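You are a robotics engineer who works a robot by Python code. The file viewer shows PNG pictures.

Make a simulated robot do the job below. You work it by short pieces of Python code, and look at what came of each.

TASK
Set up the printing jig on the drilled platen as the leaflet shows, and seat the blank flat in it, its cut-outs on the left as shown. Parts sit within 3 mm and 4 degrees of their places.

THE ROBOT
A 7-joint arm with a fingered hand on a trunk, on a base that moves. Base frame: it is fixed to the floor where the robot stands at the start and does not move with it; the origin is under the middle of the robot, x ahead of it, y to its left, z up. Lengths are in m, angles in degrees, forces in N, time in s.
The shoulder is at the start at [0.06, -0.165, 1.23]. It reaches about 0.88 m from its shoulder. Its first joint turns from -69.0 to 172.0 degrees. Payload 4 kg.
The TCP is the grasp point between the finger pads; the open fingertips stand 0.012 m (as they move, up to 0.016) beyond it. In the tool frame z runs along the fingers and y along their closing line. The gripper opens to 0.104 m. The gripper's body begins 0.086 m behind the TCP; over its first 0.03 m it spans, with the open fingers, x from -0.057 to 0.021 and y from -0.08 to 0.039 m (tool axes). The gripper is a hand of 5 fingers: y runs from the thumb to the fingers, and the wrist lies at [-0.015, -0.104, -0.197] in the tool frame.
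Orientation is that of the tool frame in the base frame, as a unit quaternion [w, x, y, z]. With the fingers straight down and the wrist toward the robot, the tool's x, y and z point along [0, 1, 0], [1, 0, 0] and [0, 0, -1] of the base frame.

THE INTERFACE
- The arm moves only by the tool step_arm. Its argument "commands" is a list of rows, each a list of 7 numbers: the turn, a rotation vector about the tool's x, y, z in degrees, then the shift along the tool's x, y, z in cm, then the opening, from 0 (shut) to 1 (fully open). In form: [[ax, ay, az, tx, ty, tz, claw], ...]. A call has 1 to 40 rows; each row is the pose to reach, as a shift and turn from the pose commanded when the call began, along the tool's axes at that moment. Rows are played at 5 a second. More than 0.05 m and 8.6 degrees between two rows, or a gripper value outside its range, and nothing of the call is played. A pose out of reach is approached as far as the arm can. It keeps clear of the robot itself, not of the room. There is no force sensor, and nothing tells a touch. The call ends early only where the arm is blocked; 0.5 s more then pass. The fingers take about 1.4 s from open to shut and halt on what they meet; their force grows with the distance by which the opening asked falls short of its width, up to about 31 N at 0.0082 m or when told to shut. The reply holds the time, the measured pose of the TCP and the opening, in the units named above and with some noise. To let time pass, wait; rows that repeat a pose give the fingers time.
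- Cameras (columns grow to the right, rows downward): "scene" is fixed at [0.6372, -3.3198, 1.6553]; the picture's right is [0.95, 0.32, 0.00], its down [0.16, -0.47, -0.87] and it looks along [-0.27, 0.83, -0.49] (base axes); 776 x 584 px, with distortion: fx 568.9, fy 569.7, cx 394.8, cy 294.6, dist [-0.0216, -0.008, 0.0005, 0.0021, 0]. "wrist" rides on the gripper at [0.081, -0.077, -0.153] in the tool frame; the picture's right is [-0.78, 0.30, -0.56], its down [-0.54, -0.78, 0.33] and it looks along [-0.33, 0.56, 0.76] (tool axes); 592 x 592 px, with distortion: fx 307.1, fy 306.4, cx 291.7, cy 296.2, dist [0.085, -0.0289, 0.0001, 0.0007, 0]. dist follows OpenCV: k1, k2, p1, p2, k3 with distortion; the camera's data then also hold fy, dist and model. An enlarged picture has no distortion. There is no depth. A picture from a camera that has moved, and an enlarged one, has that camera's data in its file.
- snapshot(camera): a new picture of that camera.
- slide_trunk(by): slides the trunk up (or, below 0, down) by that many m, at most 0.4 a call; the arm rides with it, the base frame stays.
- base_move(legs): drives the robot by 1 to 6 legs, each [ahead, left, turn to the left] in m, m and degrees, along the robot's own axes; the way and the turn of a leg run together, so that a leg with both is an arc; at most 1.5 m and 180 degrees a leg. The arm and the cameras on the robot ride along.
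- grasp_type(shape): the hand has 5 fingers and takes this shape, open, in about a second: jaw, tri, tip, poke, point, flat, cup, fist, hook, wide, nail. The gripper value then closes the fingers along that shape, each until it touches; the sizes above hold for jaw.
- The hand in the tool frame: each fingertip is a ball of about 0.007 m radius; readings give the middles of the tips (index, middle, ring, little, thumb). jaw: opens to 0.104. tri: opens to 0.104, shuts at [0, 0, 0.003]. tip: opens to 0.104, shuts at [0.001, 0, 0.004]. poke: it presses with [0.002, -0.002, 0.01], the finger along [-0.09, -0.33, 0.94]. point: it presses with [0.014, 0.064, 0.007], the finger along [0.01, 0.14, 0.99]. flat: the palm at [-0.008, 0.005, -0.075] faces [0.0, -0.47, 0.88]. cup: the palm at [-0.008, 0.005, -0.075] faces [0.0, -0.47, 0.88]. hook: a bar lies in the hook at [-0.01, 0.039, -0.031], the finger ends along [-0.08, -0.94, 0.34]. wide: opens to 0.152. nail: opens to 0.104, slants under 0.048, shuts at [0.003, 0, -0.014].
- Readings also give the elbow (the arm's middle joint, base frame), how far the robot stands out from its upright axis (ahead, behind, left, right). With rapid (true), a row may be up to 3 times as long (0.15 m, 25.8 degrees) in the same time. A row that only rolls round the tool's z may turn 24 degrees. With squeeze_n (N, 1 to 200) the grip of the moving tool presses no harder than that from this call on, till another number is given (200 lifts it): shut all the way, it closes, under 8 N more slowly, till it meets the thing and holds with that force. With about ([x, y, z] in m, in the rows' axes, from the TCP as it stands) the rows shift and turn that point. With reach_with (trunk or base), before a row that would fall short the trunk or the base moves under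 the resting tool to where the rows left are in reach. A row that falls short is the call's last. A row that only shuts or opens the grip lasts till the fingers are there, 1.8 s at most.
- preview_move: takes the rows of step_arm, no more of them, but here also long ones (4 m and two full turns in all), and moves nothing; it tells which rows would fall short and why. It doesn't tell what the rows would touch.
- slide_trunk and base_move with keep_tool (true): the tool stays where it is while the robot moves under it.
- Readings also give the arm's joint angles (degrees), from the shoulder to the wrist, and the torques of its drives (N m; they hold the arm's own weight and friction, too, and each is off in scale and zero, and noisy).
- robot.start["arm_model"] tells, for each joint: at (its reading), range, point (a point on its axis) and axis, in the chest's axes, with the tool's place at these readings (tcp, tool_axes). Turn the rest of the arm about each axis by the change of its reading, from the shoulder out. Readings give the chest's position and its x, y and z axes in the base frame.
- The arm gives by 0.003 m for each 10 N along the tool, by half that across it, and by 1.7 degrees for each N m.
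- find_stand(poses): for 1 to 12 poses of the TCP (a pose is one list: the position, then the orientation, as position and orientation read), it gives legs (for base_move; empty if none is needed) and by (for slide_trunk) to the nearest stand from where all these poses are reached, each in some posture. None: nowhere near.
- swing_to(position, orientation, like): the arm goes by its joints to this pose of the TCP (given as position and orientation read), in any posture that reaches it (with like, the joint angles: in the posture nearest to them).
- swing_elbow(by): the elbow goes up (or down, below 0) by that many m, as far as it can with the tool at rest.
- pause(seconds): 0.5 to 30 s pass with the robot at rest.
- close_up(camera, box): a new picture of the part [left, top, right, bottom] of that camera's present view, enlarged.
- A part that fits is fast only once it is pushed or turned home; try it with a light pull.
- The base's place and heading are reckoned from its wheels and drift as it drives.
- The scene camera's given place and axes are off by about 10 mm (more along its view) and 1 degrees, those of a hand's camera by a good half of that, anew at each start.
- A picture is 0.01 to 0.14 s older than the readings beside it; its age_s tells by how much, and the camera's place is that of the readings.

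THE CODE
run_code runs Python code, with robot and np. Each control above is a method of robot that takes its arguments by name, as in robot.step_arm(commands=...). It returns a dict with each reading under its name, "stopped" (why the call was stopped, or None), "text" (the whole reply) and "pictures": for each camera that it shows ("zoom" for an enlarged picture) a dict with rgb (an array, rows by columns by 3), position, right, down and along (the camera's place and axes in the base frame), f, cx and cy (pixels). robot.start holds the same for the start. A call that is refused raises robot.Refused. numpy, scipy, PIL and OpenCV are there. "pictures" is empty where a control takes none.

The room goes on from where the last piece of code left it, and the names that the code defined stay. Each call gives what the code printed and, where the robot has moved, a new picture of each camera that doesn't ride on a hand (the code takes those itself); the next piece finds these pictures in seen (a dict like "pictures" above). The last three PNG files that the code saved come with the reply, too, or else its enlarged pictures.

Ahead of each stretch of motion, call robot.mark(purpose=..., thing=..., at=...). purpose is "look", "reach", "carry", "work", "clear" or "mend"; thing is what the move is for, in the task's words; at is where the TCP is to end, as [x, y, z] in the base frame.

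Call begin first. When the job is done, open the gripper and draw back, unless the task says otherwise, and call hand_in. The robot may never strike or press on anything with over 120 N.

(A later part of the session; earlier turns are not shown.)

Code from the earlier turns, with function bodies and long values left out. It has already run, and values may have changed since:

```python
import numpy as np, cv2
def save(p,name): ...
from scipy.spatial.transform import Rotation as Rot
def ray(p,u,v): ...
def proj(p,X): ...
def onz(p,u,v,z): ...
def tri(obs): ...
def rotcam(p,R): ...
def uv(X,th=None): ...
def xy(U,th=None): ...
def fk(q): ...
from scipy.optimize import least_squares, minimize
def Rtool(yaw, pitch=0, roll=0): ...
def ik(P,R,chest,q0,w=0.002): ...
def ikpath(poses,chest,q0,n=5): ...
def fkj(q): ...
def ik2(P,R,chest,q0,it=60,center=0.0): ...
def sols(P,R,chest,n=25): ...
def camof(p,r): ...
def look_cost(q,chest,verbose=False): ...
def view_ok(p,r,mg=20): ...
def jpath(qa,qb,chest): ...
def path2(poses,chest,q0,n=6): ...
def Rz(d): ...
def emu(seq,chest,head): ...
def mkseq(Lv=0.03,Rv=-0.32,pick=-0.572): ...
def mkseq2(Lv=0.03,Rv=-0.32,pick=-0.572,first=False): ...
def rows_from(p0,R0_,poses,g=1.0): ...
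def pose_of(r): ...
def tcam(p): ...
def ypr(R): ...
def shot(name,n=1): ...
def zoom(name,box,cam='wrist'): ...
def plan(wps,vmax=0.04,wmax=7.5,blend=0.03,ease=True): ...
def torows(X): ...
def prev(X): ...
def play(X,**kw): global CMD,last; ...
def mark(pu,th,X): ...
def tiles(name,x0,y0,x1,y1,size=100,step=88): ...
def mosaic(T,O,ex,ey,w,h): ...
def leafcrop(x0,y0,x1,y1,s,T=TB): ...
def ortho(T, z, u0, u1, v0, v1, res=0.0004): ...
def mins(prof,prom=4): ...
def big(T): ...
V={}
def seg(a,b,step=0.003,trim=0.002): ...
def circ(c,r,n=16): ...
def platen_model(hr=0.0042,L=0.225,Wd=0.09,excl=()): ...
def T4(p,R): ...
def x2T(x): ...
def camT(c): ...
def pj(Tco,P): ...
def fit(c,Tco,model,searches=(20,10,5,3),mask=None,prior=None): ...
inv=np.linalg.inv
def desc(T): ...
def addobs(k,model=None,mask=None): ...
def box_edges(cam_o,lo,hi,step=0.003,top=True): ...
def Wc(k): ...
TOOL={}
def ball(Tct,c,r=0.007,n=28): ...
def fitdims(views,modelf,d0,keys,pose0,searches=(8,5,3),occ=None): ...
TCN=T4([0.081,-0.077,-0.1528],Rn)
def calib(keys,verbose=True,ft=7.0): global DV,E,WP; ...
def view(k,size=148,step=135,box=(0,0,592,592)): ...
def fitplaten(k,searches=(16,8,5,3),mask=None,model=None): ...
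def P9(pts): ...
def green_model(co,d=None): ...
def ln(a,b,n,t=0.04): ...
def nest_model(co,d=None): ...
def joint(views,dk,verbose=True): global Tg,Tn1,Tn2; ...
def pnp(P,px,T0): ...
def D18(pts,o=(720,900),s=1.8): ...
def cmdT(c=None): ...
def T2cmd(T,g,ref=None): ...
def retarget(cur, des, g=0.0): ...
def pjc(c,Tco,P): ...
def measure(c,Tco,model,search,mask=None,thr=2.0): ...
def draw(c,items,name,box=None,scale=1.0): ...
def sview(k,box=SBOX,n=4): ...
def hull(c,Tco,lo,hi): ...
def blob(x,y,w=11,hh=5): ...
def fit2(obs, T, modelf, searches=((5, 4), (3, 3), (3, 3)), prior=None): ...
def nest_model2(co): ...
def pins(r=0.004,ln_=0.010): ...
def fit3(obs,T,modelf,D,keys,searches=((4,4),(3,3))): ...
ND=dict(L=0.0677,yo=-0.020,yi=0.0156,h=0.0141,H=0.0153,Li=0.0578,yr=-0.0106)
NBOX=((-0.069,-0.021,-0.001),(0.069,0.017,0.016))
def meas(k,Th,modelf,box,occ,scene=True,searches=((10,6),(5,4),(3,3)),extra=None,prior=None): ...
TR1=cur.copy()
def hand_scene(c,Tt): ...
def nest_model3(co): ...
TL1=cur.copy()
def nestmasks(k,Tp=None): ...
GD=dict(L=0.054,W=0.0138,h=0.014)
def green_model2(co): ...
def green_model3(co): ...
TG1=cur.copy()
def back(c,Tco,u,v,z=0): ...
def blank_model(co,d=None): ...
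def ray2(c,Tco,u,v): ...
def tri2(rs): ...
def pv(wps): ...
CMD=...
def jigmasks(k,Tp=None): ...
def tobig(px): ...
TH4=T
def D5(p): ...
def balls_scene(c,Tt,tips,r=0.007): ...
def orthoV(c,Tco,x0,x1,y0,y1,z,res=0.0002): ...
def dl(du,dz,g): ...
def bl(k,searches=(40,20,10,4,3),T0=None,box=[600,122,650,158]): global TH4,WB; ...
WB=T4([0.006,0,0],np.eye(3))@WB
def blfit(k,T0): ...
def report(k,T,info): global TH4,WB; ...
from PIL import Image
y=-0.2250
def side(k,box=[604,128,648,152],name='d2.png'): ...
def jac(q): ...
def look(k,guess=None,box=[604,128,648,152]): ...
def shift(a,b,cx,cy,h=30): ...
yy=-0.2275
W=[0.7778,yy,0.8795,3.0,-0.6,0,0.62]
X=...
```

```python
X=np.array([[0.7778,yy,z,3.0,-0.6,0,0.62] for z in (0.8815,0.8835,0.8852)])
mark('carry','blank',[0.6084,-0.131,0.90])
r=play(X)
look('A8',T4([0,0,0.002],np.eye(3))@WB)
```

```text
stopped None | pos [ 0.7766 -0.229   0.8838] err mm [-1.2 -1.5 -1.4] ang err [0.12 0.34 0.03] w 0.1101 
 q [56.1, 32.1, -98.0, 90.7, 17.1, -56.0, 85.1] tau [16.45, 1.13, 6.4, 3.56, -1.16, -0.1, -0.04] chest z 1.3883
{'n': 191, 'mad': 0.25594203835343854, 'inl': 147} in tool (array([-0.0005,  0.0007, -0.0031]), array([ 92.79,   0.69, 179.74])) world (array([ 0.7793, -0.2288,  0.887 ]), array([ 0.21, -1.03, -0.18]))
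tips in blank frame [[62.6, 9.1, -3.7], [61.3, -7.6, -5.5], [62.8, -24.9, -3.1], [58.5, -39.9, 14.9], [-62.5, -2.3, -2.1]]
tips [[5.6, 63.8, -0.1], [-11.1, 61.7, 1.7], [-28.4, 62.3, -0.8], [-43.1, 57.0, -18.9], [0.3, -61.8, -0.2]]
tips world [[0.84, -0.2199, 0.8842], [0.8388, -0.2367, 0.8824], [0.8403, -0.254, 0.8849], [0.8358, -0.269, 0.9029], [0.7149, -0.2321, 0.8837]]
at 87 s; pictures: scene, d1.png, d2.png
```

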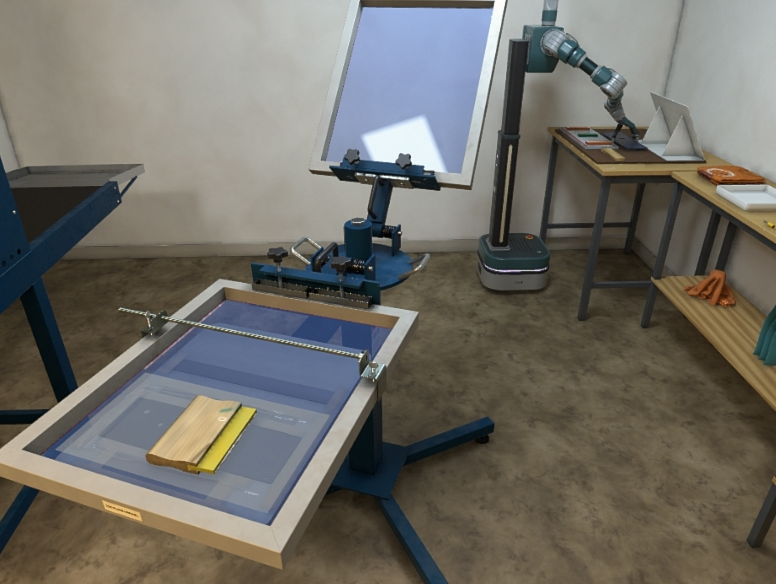

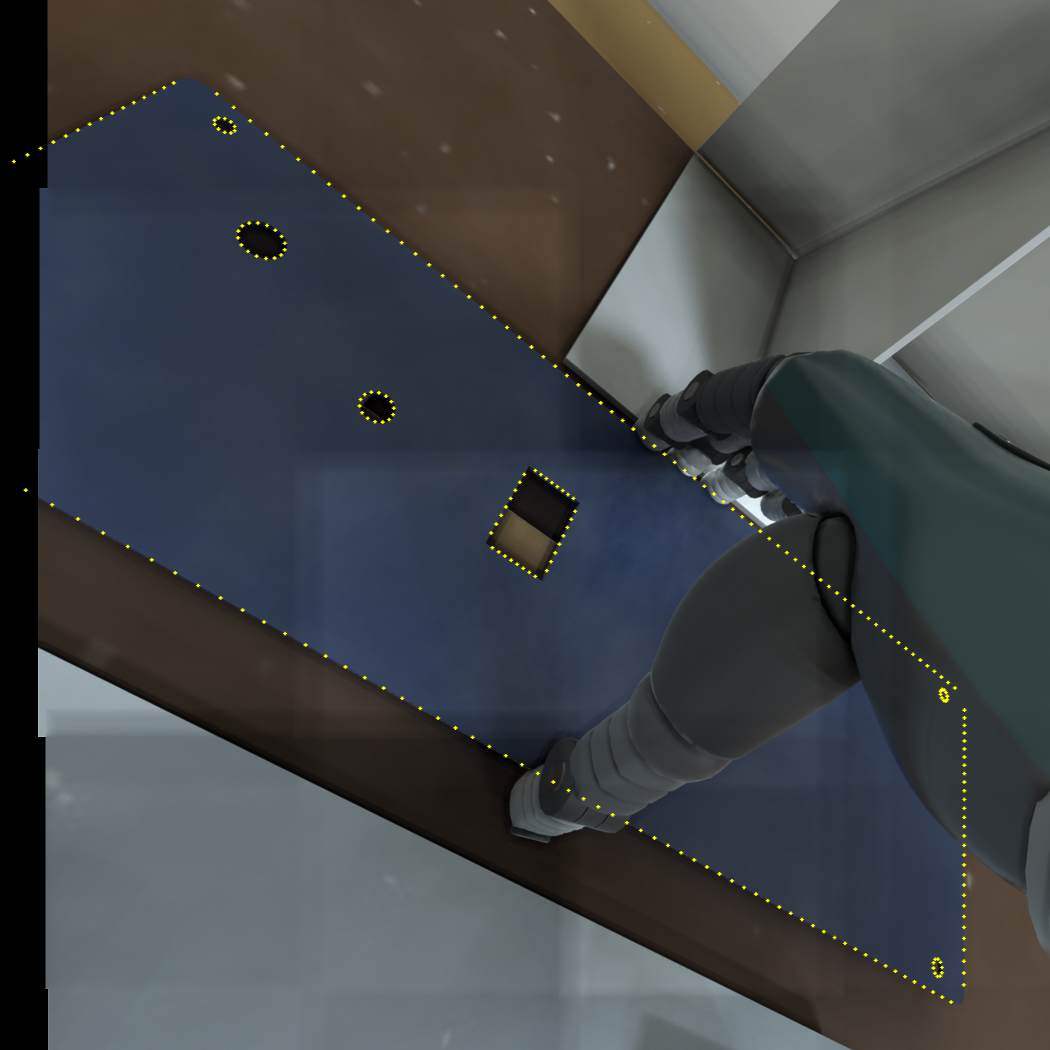

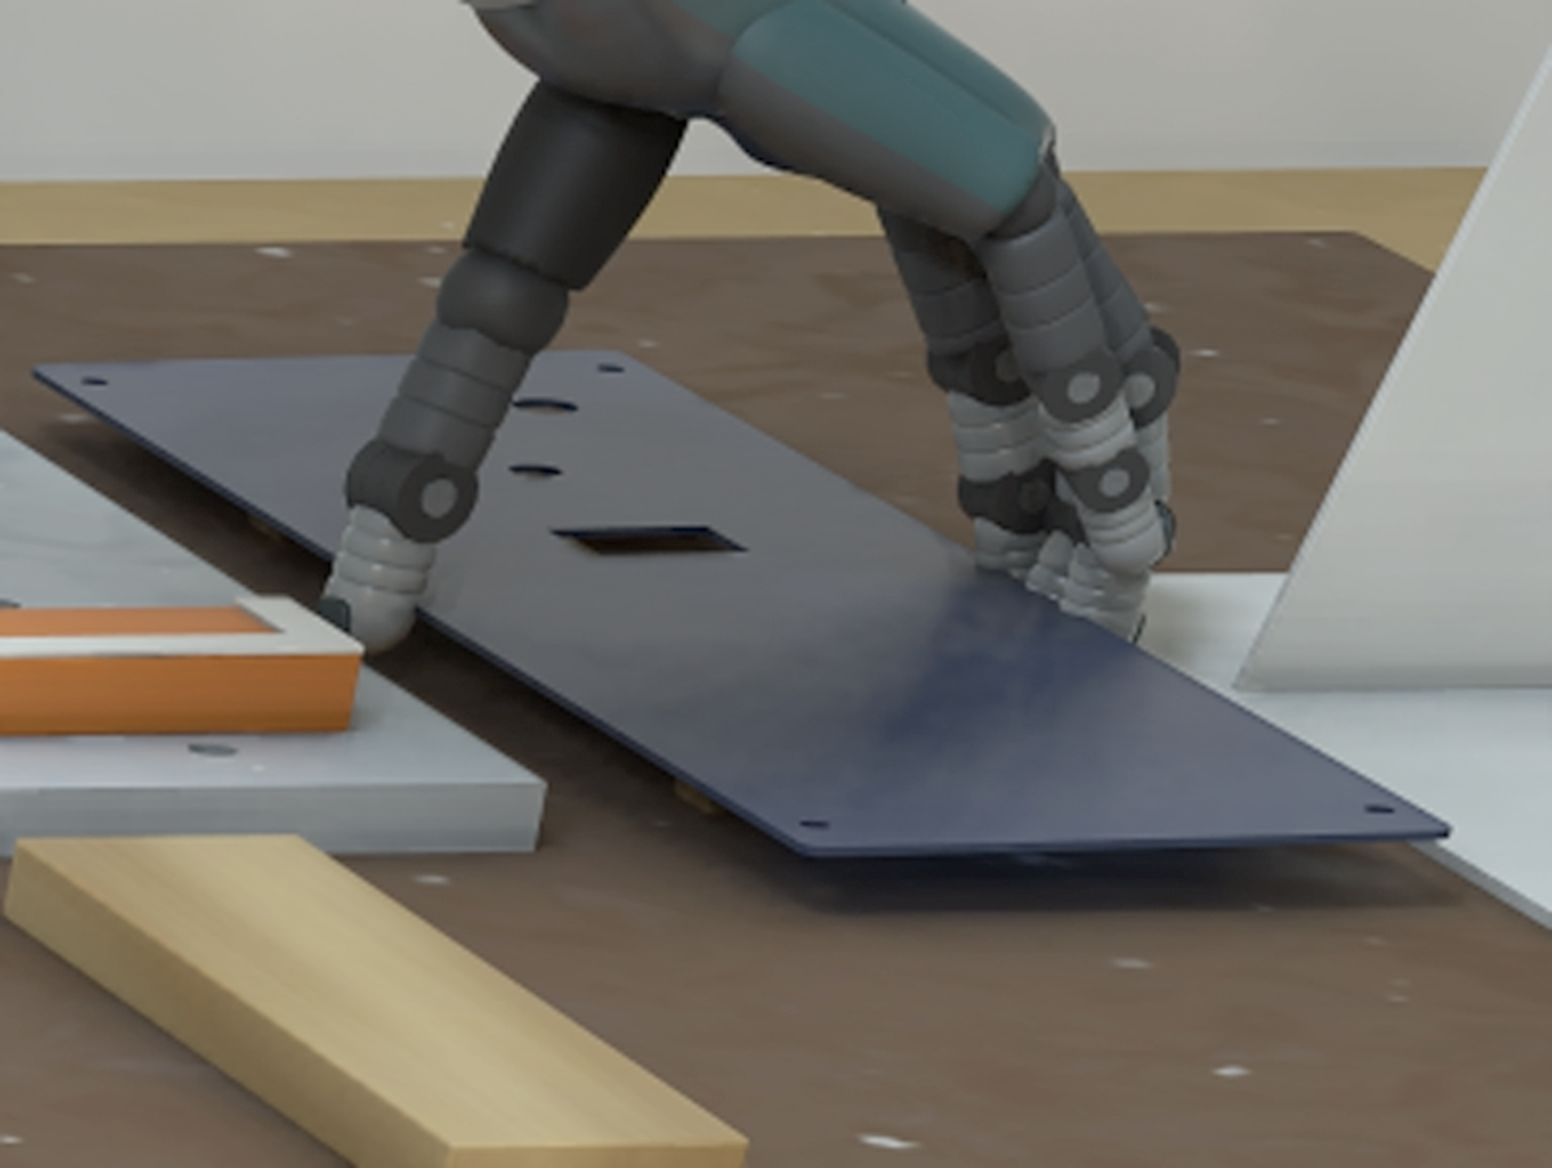

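```python
def bp(c,Tco,px,z):
    # back-project a pixel onto the plane z of the object frame
    T=inv(Tco);o=T[:3,3];d=T[:3,:3]@np.array([(px[0]-c['cx'])/c['f'],(px[1]-c['cy'])/c['f'],1.]);return o+d*(z-o[2])/d[2]
k='sZ9b';c=V[k];Tb=inv(camT(c))@T4([0.7868,-0.2283,0.8852],Rz(2.2))
cor=np.array([[-.0575,-.18,0],[.0575,-.18,0],[.0575,.18,0],[-.0575,.18,0]]);print(pjc(c,Tb,cor)[0]*2)
obs=np.array([(882,849),(1521,829),(622,353),(45,369)])/2
W0=T4([0.7868,-0.2283,0.8852],Rz(2.2));s=least_squares(lambda x:(pjc(c,T4(x[:3],Rot.from_rotvec(x[3:]).as_matrix())@Tb,cor)[0]-obs).ravel().tolist()+(x[3:]*200).tolist(),np.zeros(6));print(s.x,s.fun)
TSW=T4(s.x[:3],Rot.from_rotvec(s.x[3:]).as_matrix())@inv(camT(c))   # world -> scene zoom camera
for n,p,z in(('R bar near-right foot',(707,812),0.872),('R bar near-left foot',(675,793),0.872),('L bar near-right foot',(277,540),0.872),('L bar near-left foot',(248,522),0.872),('platen far right top',(545,782),0.884),('platen far right foot',(535,850),0.872),('nest top far outer',(362,652),0.8992)):
    print(n,np.round(bp(c,TSW,np.array(p)/2,z),4))
im=np.clip((c['rgb']/255.)**0.55*255,0,255).astype(np.uint8)
Image.fromarray(np.hstack([cv2.resize(im[235:285,110:170],None,fx=12,fy=12,interpolation=cv2.INTER_CUBIC),cv2.resize(im[365:415,330:410],None,fx=12,fy=12,interpolation=cv2.INTER_CUBIC)])).save('a.png')
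for kk,ps in(('A7',[(1032,1210),(1124,1274)]),):
    for p in ps: print(np.round(bp(V[kk],inv(Wc(kk)),p,0.884),4))
print(ND,GD,NBOX);print(desc(TR1),desc(TL1),desc(TG1))
print([k for k in V])
```

```text
[[ 871.9172  851.7728]
 [1510.0322  836.0283]
 [ 588.7546  351.9585]
 [   8.5974  364.7584]]
[-0.0195 -0.01    0.0431 -0.001   0.0116 -0.001 ] [ 0.9639 -0.4069 -0.6094  0.5294  0.0778  0.1352 -0.471  -0.2685 -0.2018
  2.3161 -0.1974]
R bar near-right foot [ 0.7387 -0.3341  0.872 ]
R bar near-left foot [ 0.7383 -0.3207  0.872 ]
L bar near-right foot [ 0.7384 -0.1332  0.872 ]
L bar near-left foot [ 0.7383 -0.1191  0.872 ]
platen far right top [ 0.6976 -0.3576  0.884 ]
platen far right foot [ 0.698  -0.3577  0.872 ]
nest top far outer [ 0.6747 -0.3248  0.8992]
[ 0.7822 -0.1879  0.884 ]
[ 0.7825 -0.205   0.884 ]
{'L': 0.0677, 'yo': -0.02, 'yi': 0.0156, 'h': 0.0141, 'H': 0.0153, 'Li': 0.0578, 'yr': -0.0106} {'L': np.float64(0.05387527856432104), 'W': np.float64(0.013568170518535455), 'h': np.float64(0.014352258391955034)} ((-0.069, -0.021, -0.001), (0.069, 0.017, 0.016))
(array([ 0.0005, -0.17  ,  0.0001]), array([ 0.17, -0.06,  0.22])) (array([-0.0005,  0.1699,  0.0003]), array([179.79,   0.17,  -0.72])) (array([ 0.0006,  0.0003, -0.0004]), array([-179.26,   -0.24,    1.01]))
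['A', 'B', 'C', 'B2', 'D', 'E', 'F', 'sF', 'G', 'sG', 'H', 'sH', 'I', 'sI', 'J', 'sJ', 'K', 'sK', 'L', 'M', 'sM', 'N', 'sN', 'O', 'sO', 'P', 'sP', 'Q', 'sQ', 'R', 'S', 'sS', 'T', 'sT', 'U', 'sU', 'W', 'sW', 'sW2', 'X', 'Y', 'sY', 'Z', 'sZ', 'Z2', 'sZ2', 'Z3', 'sZ3', 'sZ4', 'Z5', 'sZ5', 'Z6', 'sZ6', 'Z7', 'sZ7', 'Z8', 'sZ8', 'Z9', 'sZ9', 'sZ9b', 'A1', 'sA1', 'A2', 'sA2', 'A3', 'sA3', 'A4', 'sA4', 'A5', 'sA5', 'A6', 'sA6', 'A7', 'sA7', 'A8', 'sA8']
at 87 s; pictures: a.png
```

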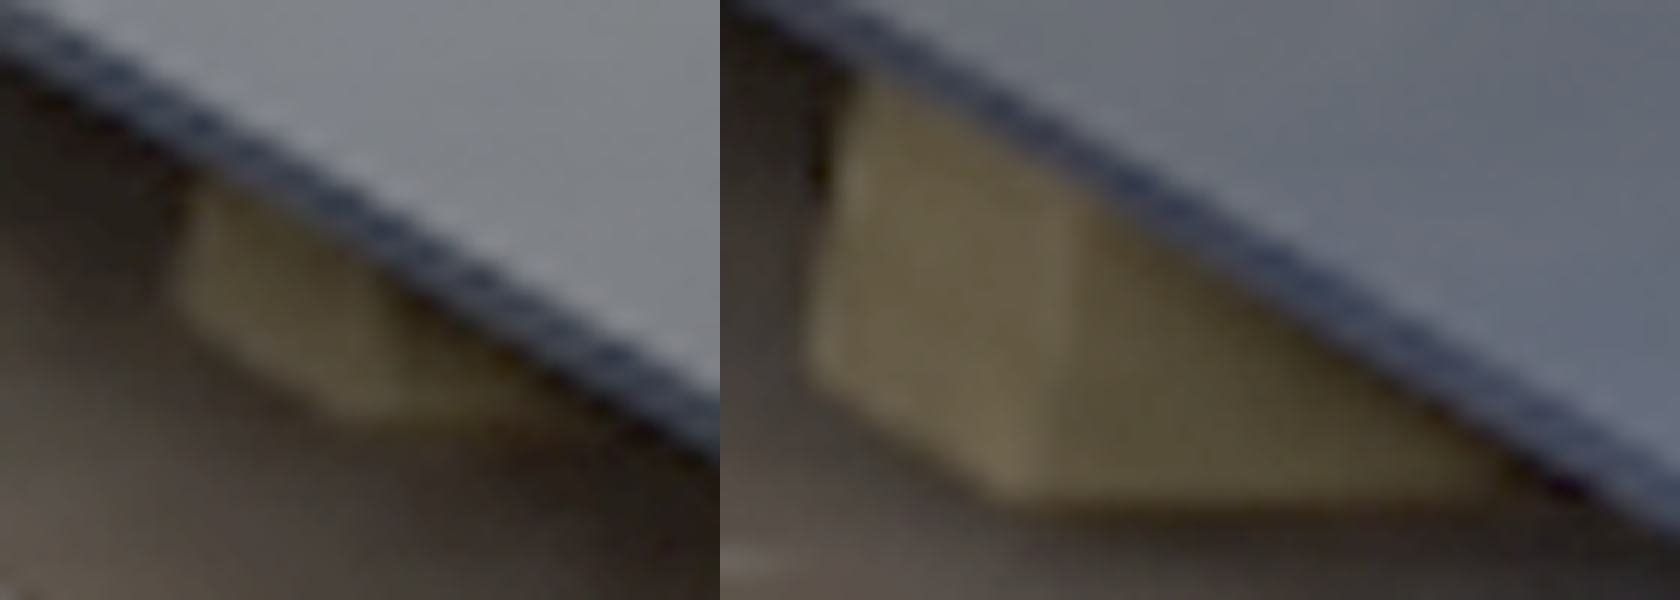

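```python
X=np.array([[0.7775,yy,z,3.0,-0.4,0,0.62] for z in (0.8825,0.8803)])
E1=[0.7770,yy+0.0955,0.8810,2.7,-0.4,0,0.62]
mark('carry','blank',E1)
r=play(X)
X=plan([[0.7775,yy+0.002,0.8808,3.0,-0.4,0,0.62],E1],vmax=0.018,blend=0.001)
X=np.vstack([[0.7775,yy,0.8806,3.0,-0.4,0,0.62],X]);print(len(X))
r=play(X,squeeze_n=200)
look('A9',T4([0.779,-0.1338,0.8852],Rz(0)),box=[596,122,644,150])
```

```text
stopped None | pos [ 0.7787 -0.2271  0.8823] err mm [1.2 0.4 2. ] ang err [0.02 0.3  0.06] w 0.1101 
 q [55.9, 31.9, -97.8, 90.2, 17.2, -55.7, 85.0] tau [12.77, 0.11, 3.79, 3.3, -0.47, 0.1, -0.13] chest z 1.3885
8
stopped None | pos [ 0.777  -0.133   0.8837] err mm [-0.  -1.   2.7] ang err [0.32 0.72 0.07] w 0.106 
 q [55.0, 18.2, -96.2, 82.8, 18.1, -62.2, 85.5] tau [12.98, -3.3, 3.52, 3.11, -0.33, 0.59, 0.03] chest z 1.3892
{'n': 187, 'mad': 0.1657603302098065, 'inl': 164} in tool (array([-0.002 , -0.0013, -0.0027]), array([ 91.92,   0.55, 179.77])) world (array([ 0.7775, -0.1338,  0.8862]), array([ 1.08, -0.14, -0.06]))
tips in blank frame [[61.9, 10.3, -4.2], [61.4, -7.9, -6.7], [62.7, -24.2, -3.2], [58.0, -38.8, 14.1], [-62.9, -1.6, -2.0]]
tips [[6.2, 60.9, 1.0], [-12.0, 59.9, 3.4], [-28.3, 60.6, -0.2], [-42.7, 55.2, -17.5], [-1.5, -64.2, -0.1]]
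tips world [[0.8374, -0.1236, 0.8824], [0.8374, -0.1418, 0.88], [0.839, -0.158, 0.8835], [0.8344, -0.1727, 0.9008], [0.7129, -0.1378, 0.8842]]
at 89 s; pictures: scene, d1.png, d2.png
```

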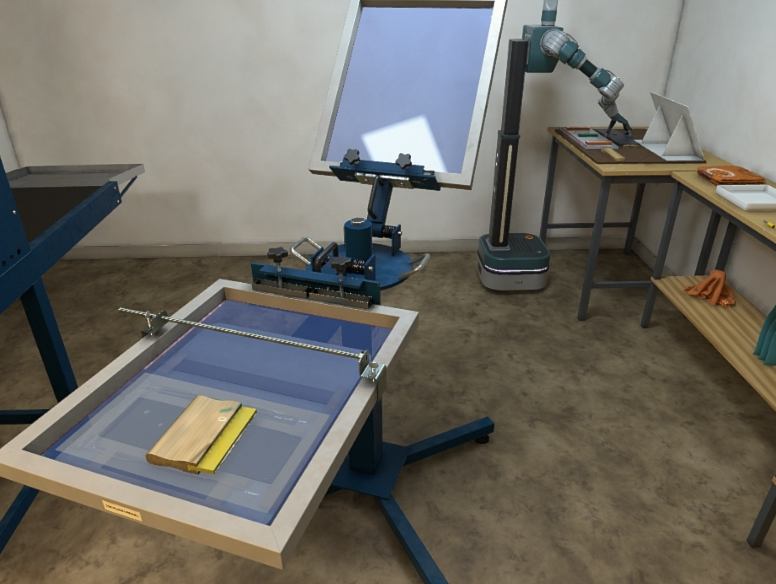

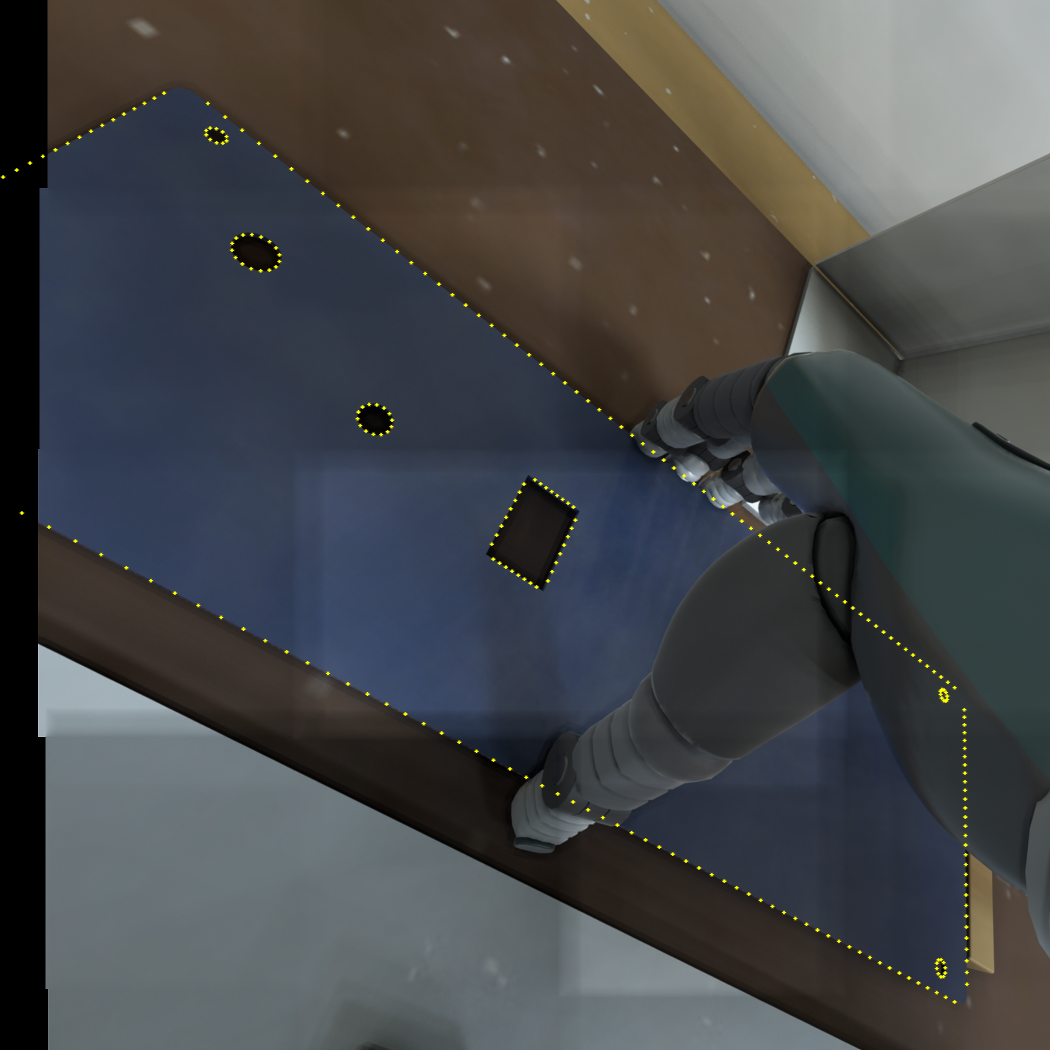

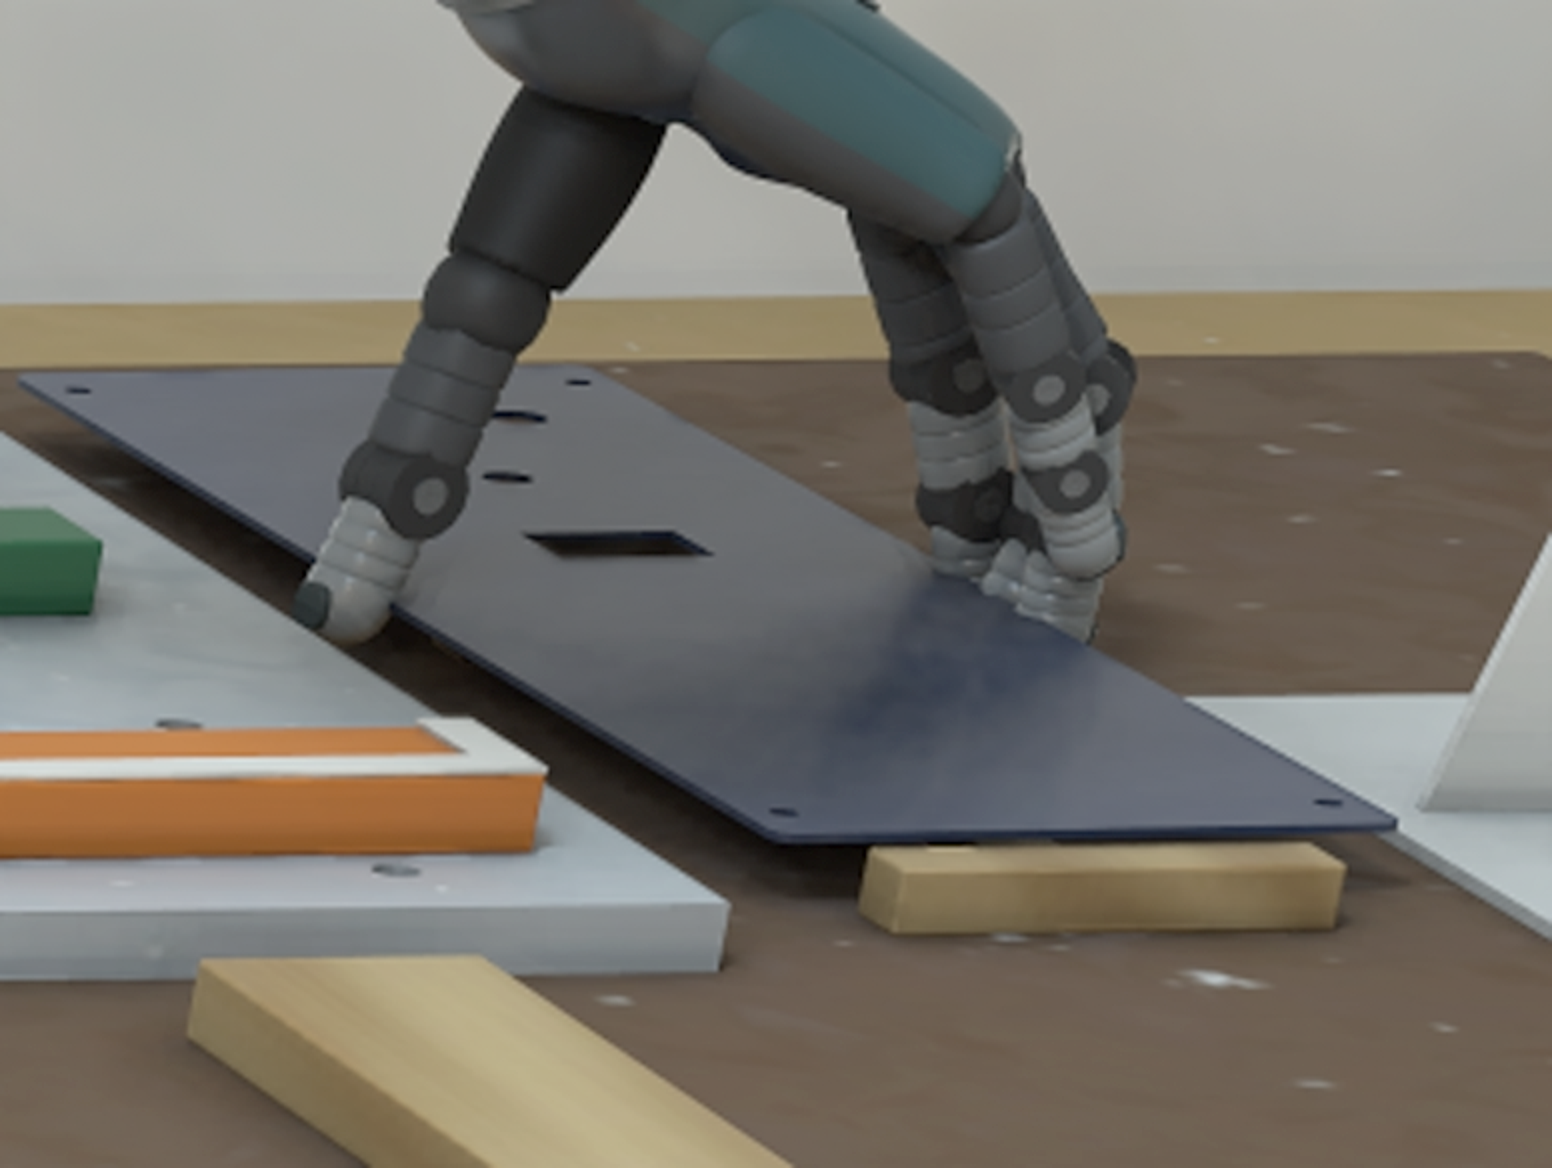

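```python
c0=CMD.copy()
G0=[0.7440,-0.1020,0.9090,1.0,0,0,0.79]
X=np.array([[0.7780,c0[1],0.8830,2.7,-0.2,0,0.79],[0.7780,c0[1],0.8838,2.7,-0.2,0,0.79],[0.7780,c0[1],0.8900,2.6,0,0,0.79],
            [0.7760,c0[1]+0.002,0.9030,2.4,0,0,0.79],[0.7600,-0.116,0.9090,1.7,0,0,0.79],G0])
mark('clear','blank',G0)
r=play(X)
r=robot.grasp_type(shape='nail');last=r;CMD[6]=1.0;print(r['text'])
look('B1',box=[596,122,644,150])
```

```text
stopped None | pos [ 0.7422 -0.1018  0.9101] err mm [-1.8  0.2  1.1] ang err [-0.04 -0.06 -0.1 ] w 0.1203 
 q [54.9, 16.2, -96.0, 90.2, 16.7, -72.5, 90.1] tau [14.6, -1.63, 4.74, 3.37, -0.64, 0.01, -0.13] chest z 1.3883
clock: 91.9
position: [0.7267, 0.1867, 0.9085]
orientation: [0.001, 0.55, 0.835, 0.0]
gripper_width: 0.1038
shape: nail
fingertips: [[-0.0005, 0.0596, 0.0025], [-0.0086, -0.0023, -0.046], [-0.0259, -0.0077, -0.0493], [-0.0365, -0.0086, -0.0567], [0.001, -0.0589, 0.0027]]
joint angles: [55.0, 16.2, -96.0, 90.1, 16.8, -72.4, 90.0]
joint torques: [15.18, -2.32, 4.49, 3.89, -0.67, -0.11, -0.09]
elbow: [0.6817, -0.1711, 1.1968]
trunk travel left (down, up): [-0.884, 0.026]
robot x, y, heading: [0.2824, -0.0756, 22.4]
stands out: [0.574, 0.24, 0.24, 0.306]
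chest position: [0.2907, -0.0744, 1.3892]
chest axes: [[0.9256, 0.3785, -0.0026], [-0.3785, 0.9256, 0.0012], [0.0028, -0.0002, 1.0]]
{'n': 212, 'mad': 0.1708876101392029, 'inl': 190} in tool (array([-0.0323,  0.0325,  0.0225]), array([  89.89,    0.31, -177.9 ])) world (array([ 0.7764, -0.1349,  0.8855]), array([ 1.23, -0.22,  2.01]))
tips in blank frame [[27.3, 32.5, 18.7], [-34.4, 26.3, 67.8], [-39.8, 9.1, 71.8], [-40.7, -1.2, 79.6], [-91.2, 34.2, 19.1]]
tips [[-0.5, 59.6, 2.5], [-8.6, -2.3, -46.0], [-25.9, -7.7, -49.3], [-36.5, -8.6, -56.7], [1.0, -58.9, 2.7]]
tips world [[0.8028, -0.1025, 0.9061], [0.741, -0.1116, 0.9545], [0.7359, -0.129, 0.9578], [0.7351, -0.1396, 0.9653], [0.6843, -0.103, 0.9057]]
at 92 s; pictures: scene, d1.png, d2.png
```

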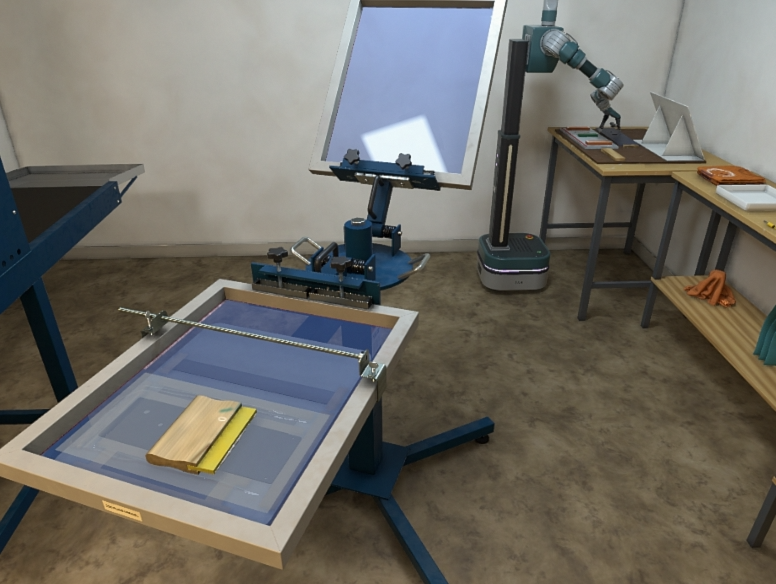

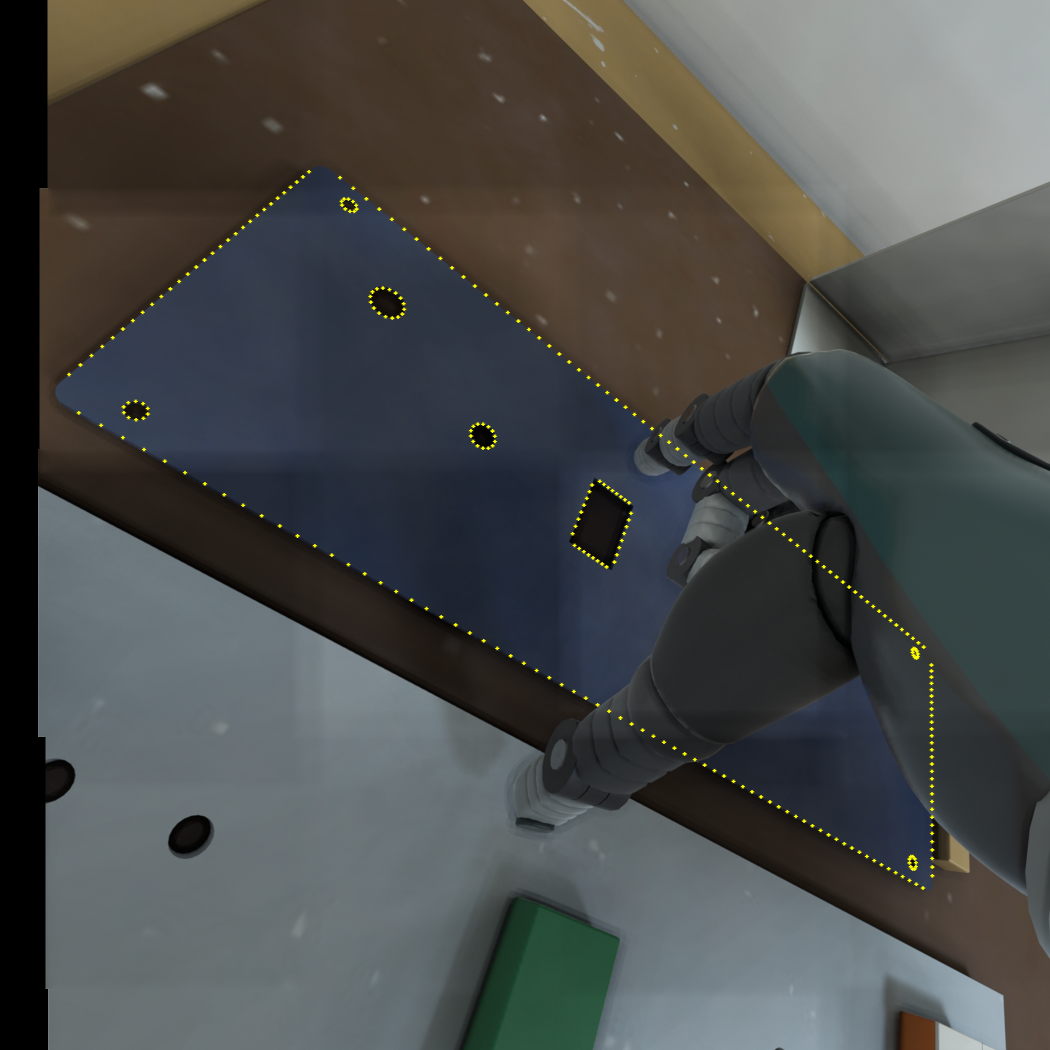

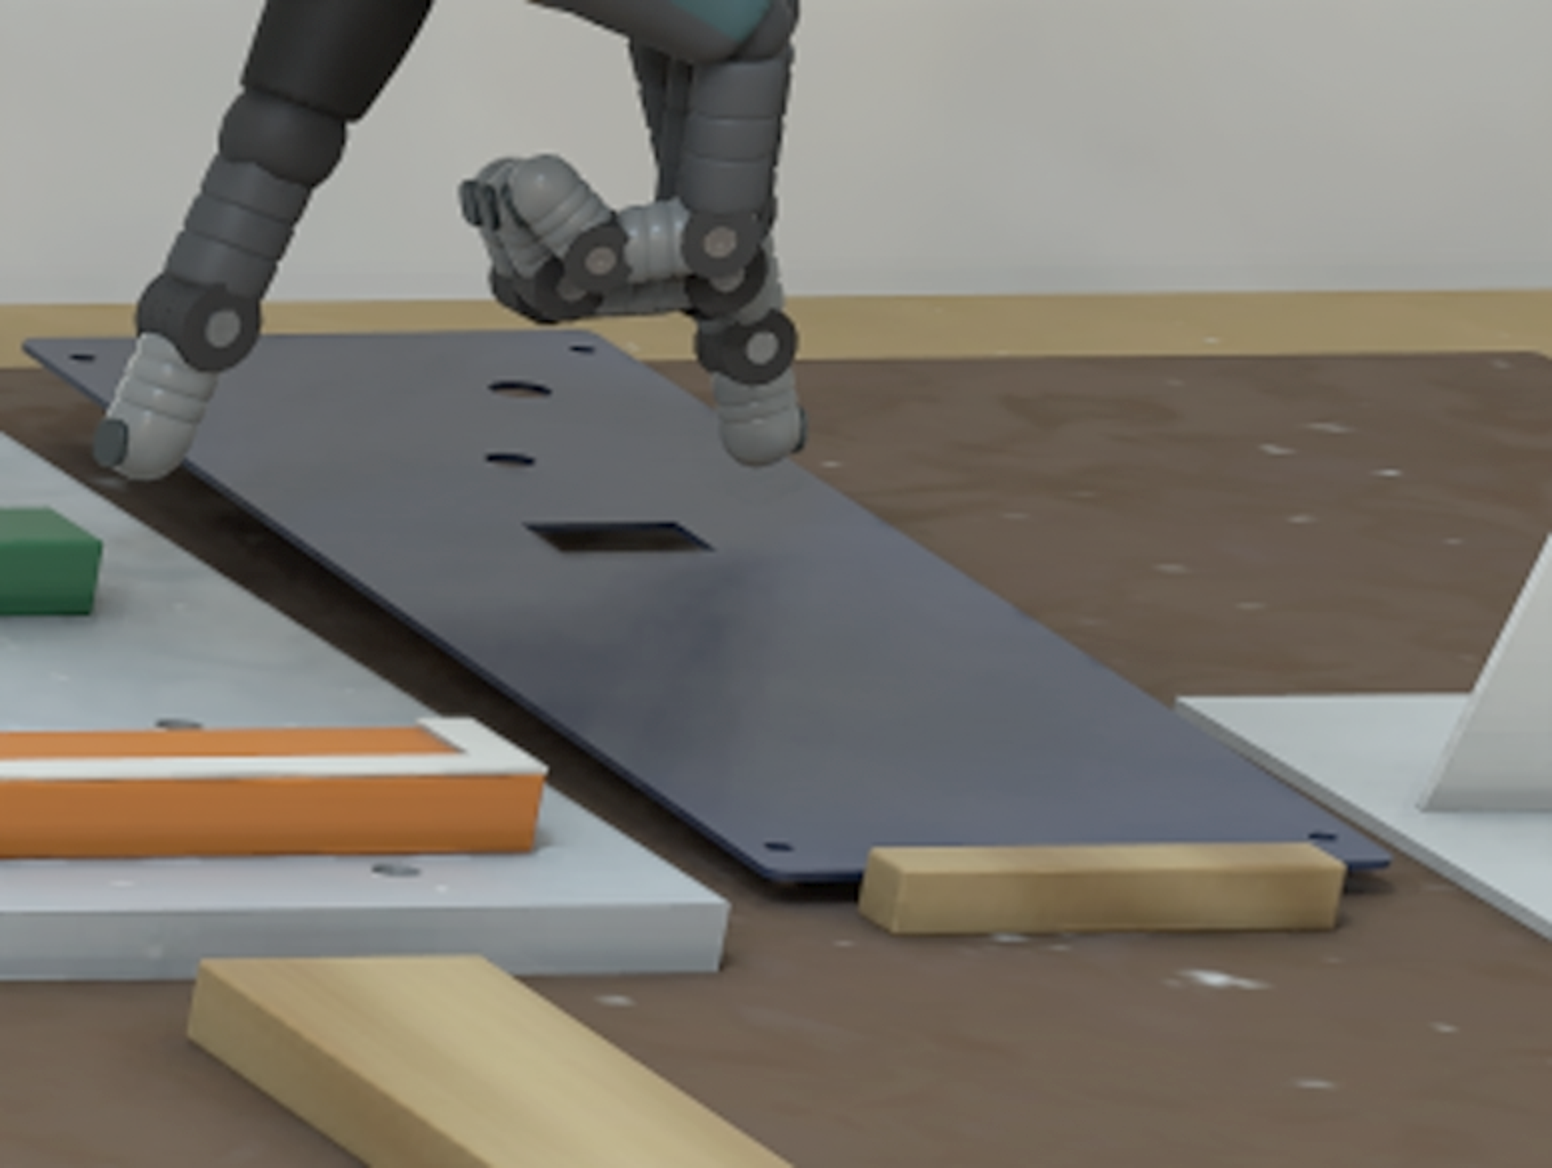

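```python
pt=(WB@np.array([-0.0335,0.0335,0,1]))[:3];print(pt)
p_now=TOOL['B1'][:3,3];tool_b=(inv(TCN@E@TH4))[:3,3];print('tool in blank',tool_b,'tool world by cam',(WB@np.r_[tool_b,1])[:3],'read',p_now)
G1=[pt[0],pt[1],0.8990,1.2,0,0,0.50]
X=plan([G1],vmax=0.01,ease=False);print(np.round(X,4))
mark('reach','blank',[pt[0],pt[1],0.8844])
r=play(X)
look('B2',box=[596,122,644,150])
```

```text
[ 0.7421 -0.1022  0.8865]
tool in blank [-0.0323  0.0332  0.0215] tool world by cam [ 0.7433 -0.1032  0.908 ] read [ 0.7432 -0.103   0.9085]
[[ 0.7435 -0.102   0.9065  1.05    0.      0.      0.875 ]
 [ 0.7431 -0.1021  0.904   1.1     0.      0.      0.75  ]
 [ 0.7426 -0.1021  0.9015  1.15    0.      0.      0.625 ]
 [ 0.7421 -0.1022  0.899   1.2     0.      0.      0.5   ]]
stopped None | pos [ 0.742  -0.1012  0.9   ] err mm [-0.2  0.9  1. ] ang err [-0.09 -0.06 -0.1 ] w 0.0553 
 q [54.6, 15.6, -97.1, 88.8, 16.2, -71.3, 90.9] tau [14.65, -1.62, 4.71, 3.76, -0.76, -0.11, -0.04] chest z 1.3892
{'n': 202, 'mad': 0.16993049647671787, 'inl': 186} in tool (array([-0.034 ,  0.0342,  0.0127]), array([  89.94,    0.29, -177.89])) world (array([ 0.7768, -0.1353,  0.8853]), array([ 0.99, -0.28,  2.15]))
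tips in blank frame [[0.5, 35.9, 18.6], [-37.7, 28.0, 58.8], [-41.0, 11.3, 66.8], [-41.0, 1.4, 75.3], [-66.5, 36.5, 22.1]]
tips [[1.2, 34.5, -7.3], [-8.2, -3.8, -46.9], [-25.2, -7.2, -54.3], [-35.4, -7.2, -62.4], [1.6, -32.5, -10.4]]
tips world [[0.7764, -0.0993, 0.9073], [0.7383, -0.1094, 0.9469], [0.7352, -0.1265, 0.9543], [0.7354, -0.1367, 0.9625], [0.7094, -0.1002, 0.9104]]
at 93 s; pictures: scene, d1.png, d2.png
```

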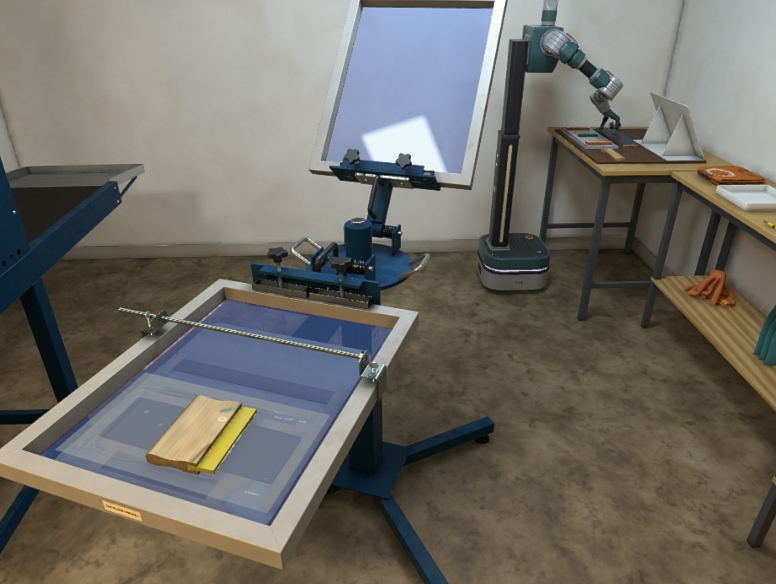

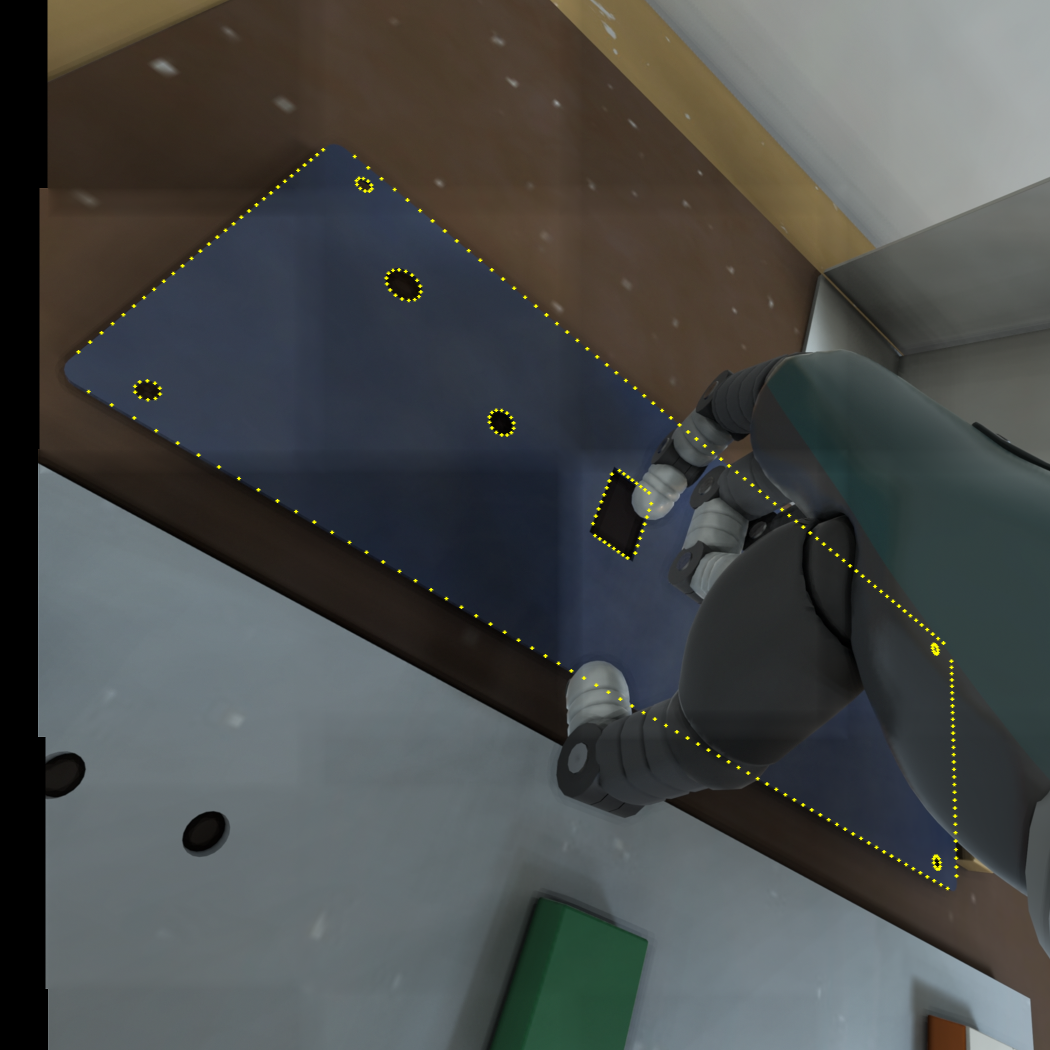

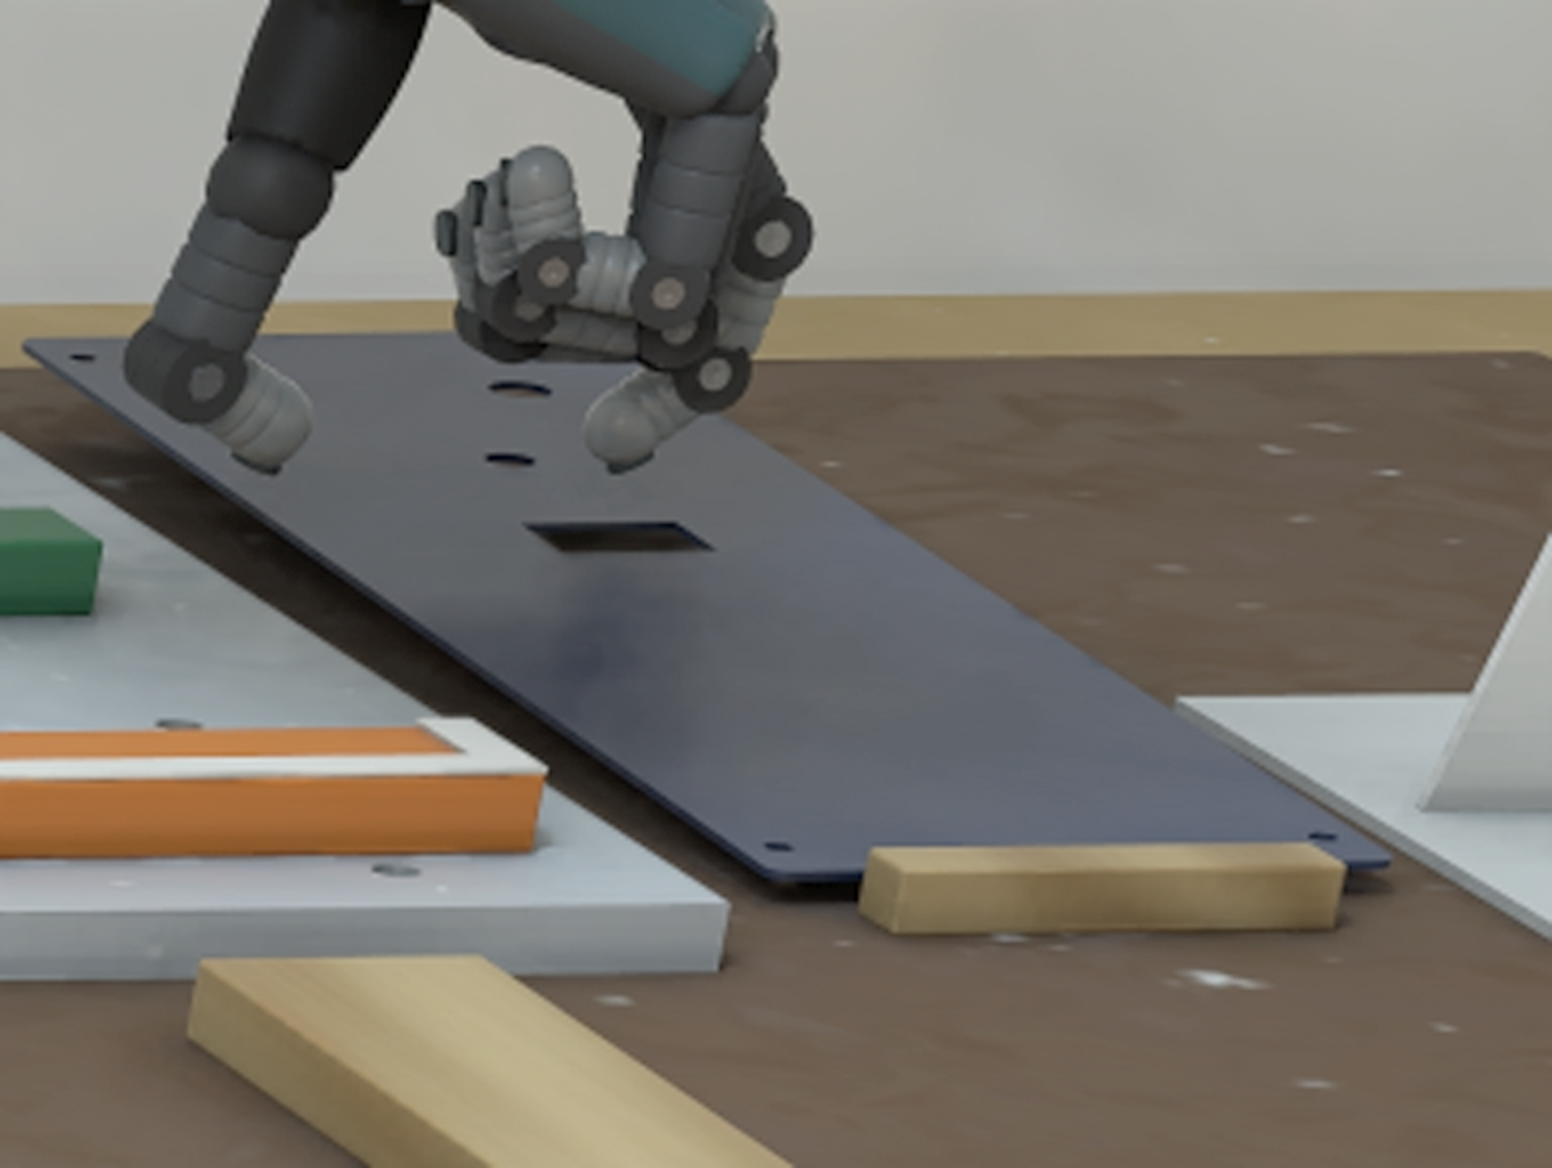

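```python
G2=[0.7420,-0.1033,0.8870,1.2,-1.0,0,0.475]
X=np.array([[0.7420,-0.1028,0.8950,1.2,-0.4,0,0.46],[0.7420,-0.1033,0.8900,1.2,-0.8,0,0.46],G2]);X[:,6]=0.465
r=play(X)
look('B3',box=[600,128,632,148])
```

```text
stopped None | pos [ 0.7421 -0.1031  0.8876] err mm [0.1 0.2 0.6] ang err [-0.08  0.11 -0.1 ] w 0.0459 
 q [53.3, 15.3, -97.6, 87.2, 14.1, -70.1, 91.7] tau [14.58, -1.82, 4.6, 4.01, -0.79, -0.05, -0.08] chest z 1.3892
{'n': 195, 'mad': 0.1422503011122181, 'inl': 182} in tool (array([-0.0325,  0.0341,  0.0012]), array([  89.9 ,   -0.52, -177.9 ])) world (array([ 0.7767, -0.1366,  0.8866]), array([ 1.14, -0.23,  2.02]))
tips in blank frame [[-3.3, 33.6, 13.8], [-38.3, 26.1, 46.8], [-42.0, 9.7, 56.4], [-42.4, -2.3, 63.4], [-65.5, 34.2, 13.4]]
tips [[0.6, 30.9, -13.9], [-8.2, -3.8, -46.9], [-24.9, -7.4, -55.9], [-37.2, -7.7, -62.5], [1.1, -31.3, -14.1]]
tips world [[0.7727, -0.1019, 0.902], [0.7377, -0.1113, 0.9344], [0.7343, -0.1281, 0.9434], [0.7341, -0.1403, 0.95], [0.7105, -0.1026, 0.9012]]
at 94 s; pictures: scene, d1.png, d2.png
```

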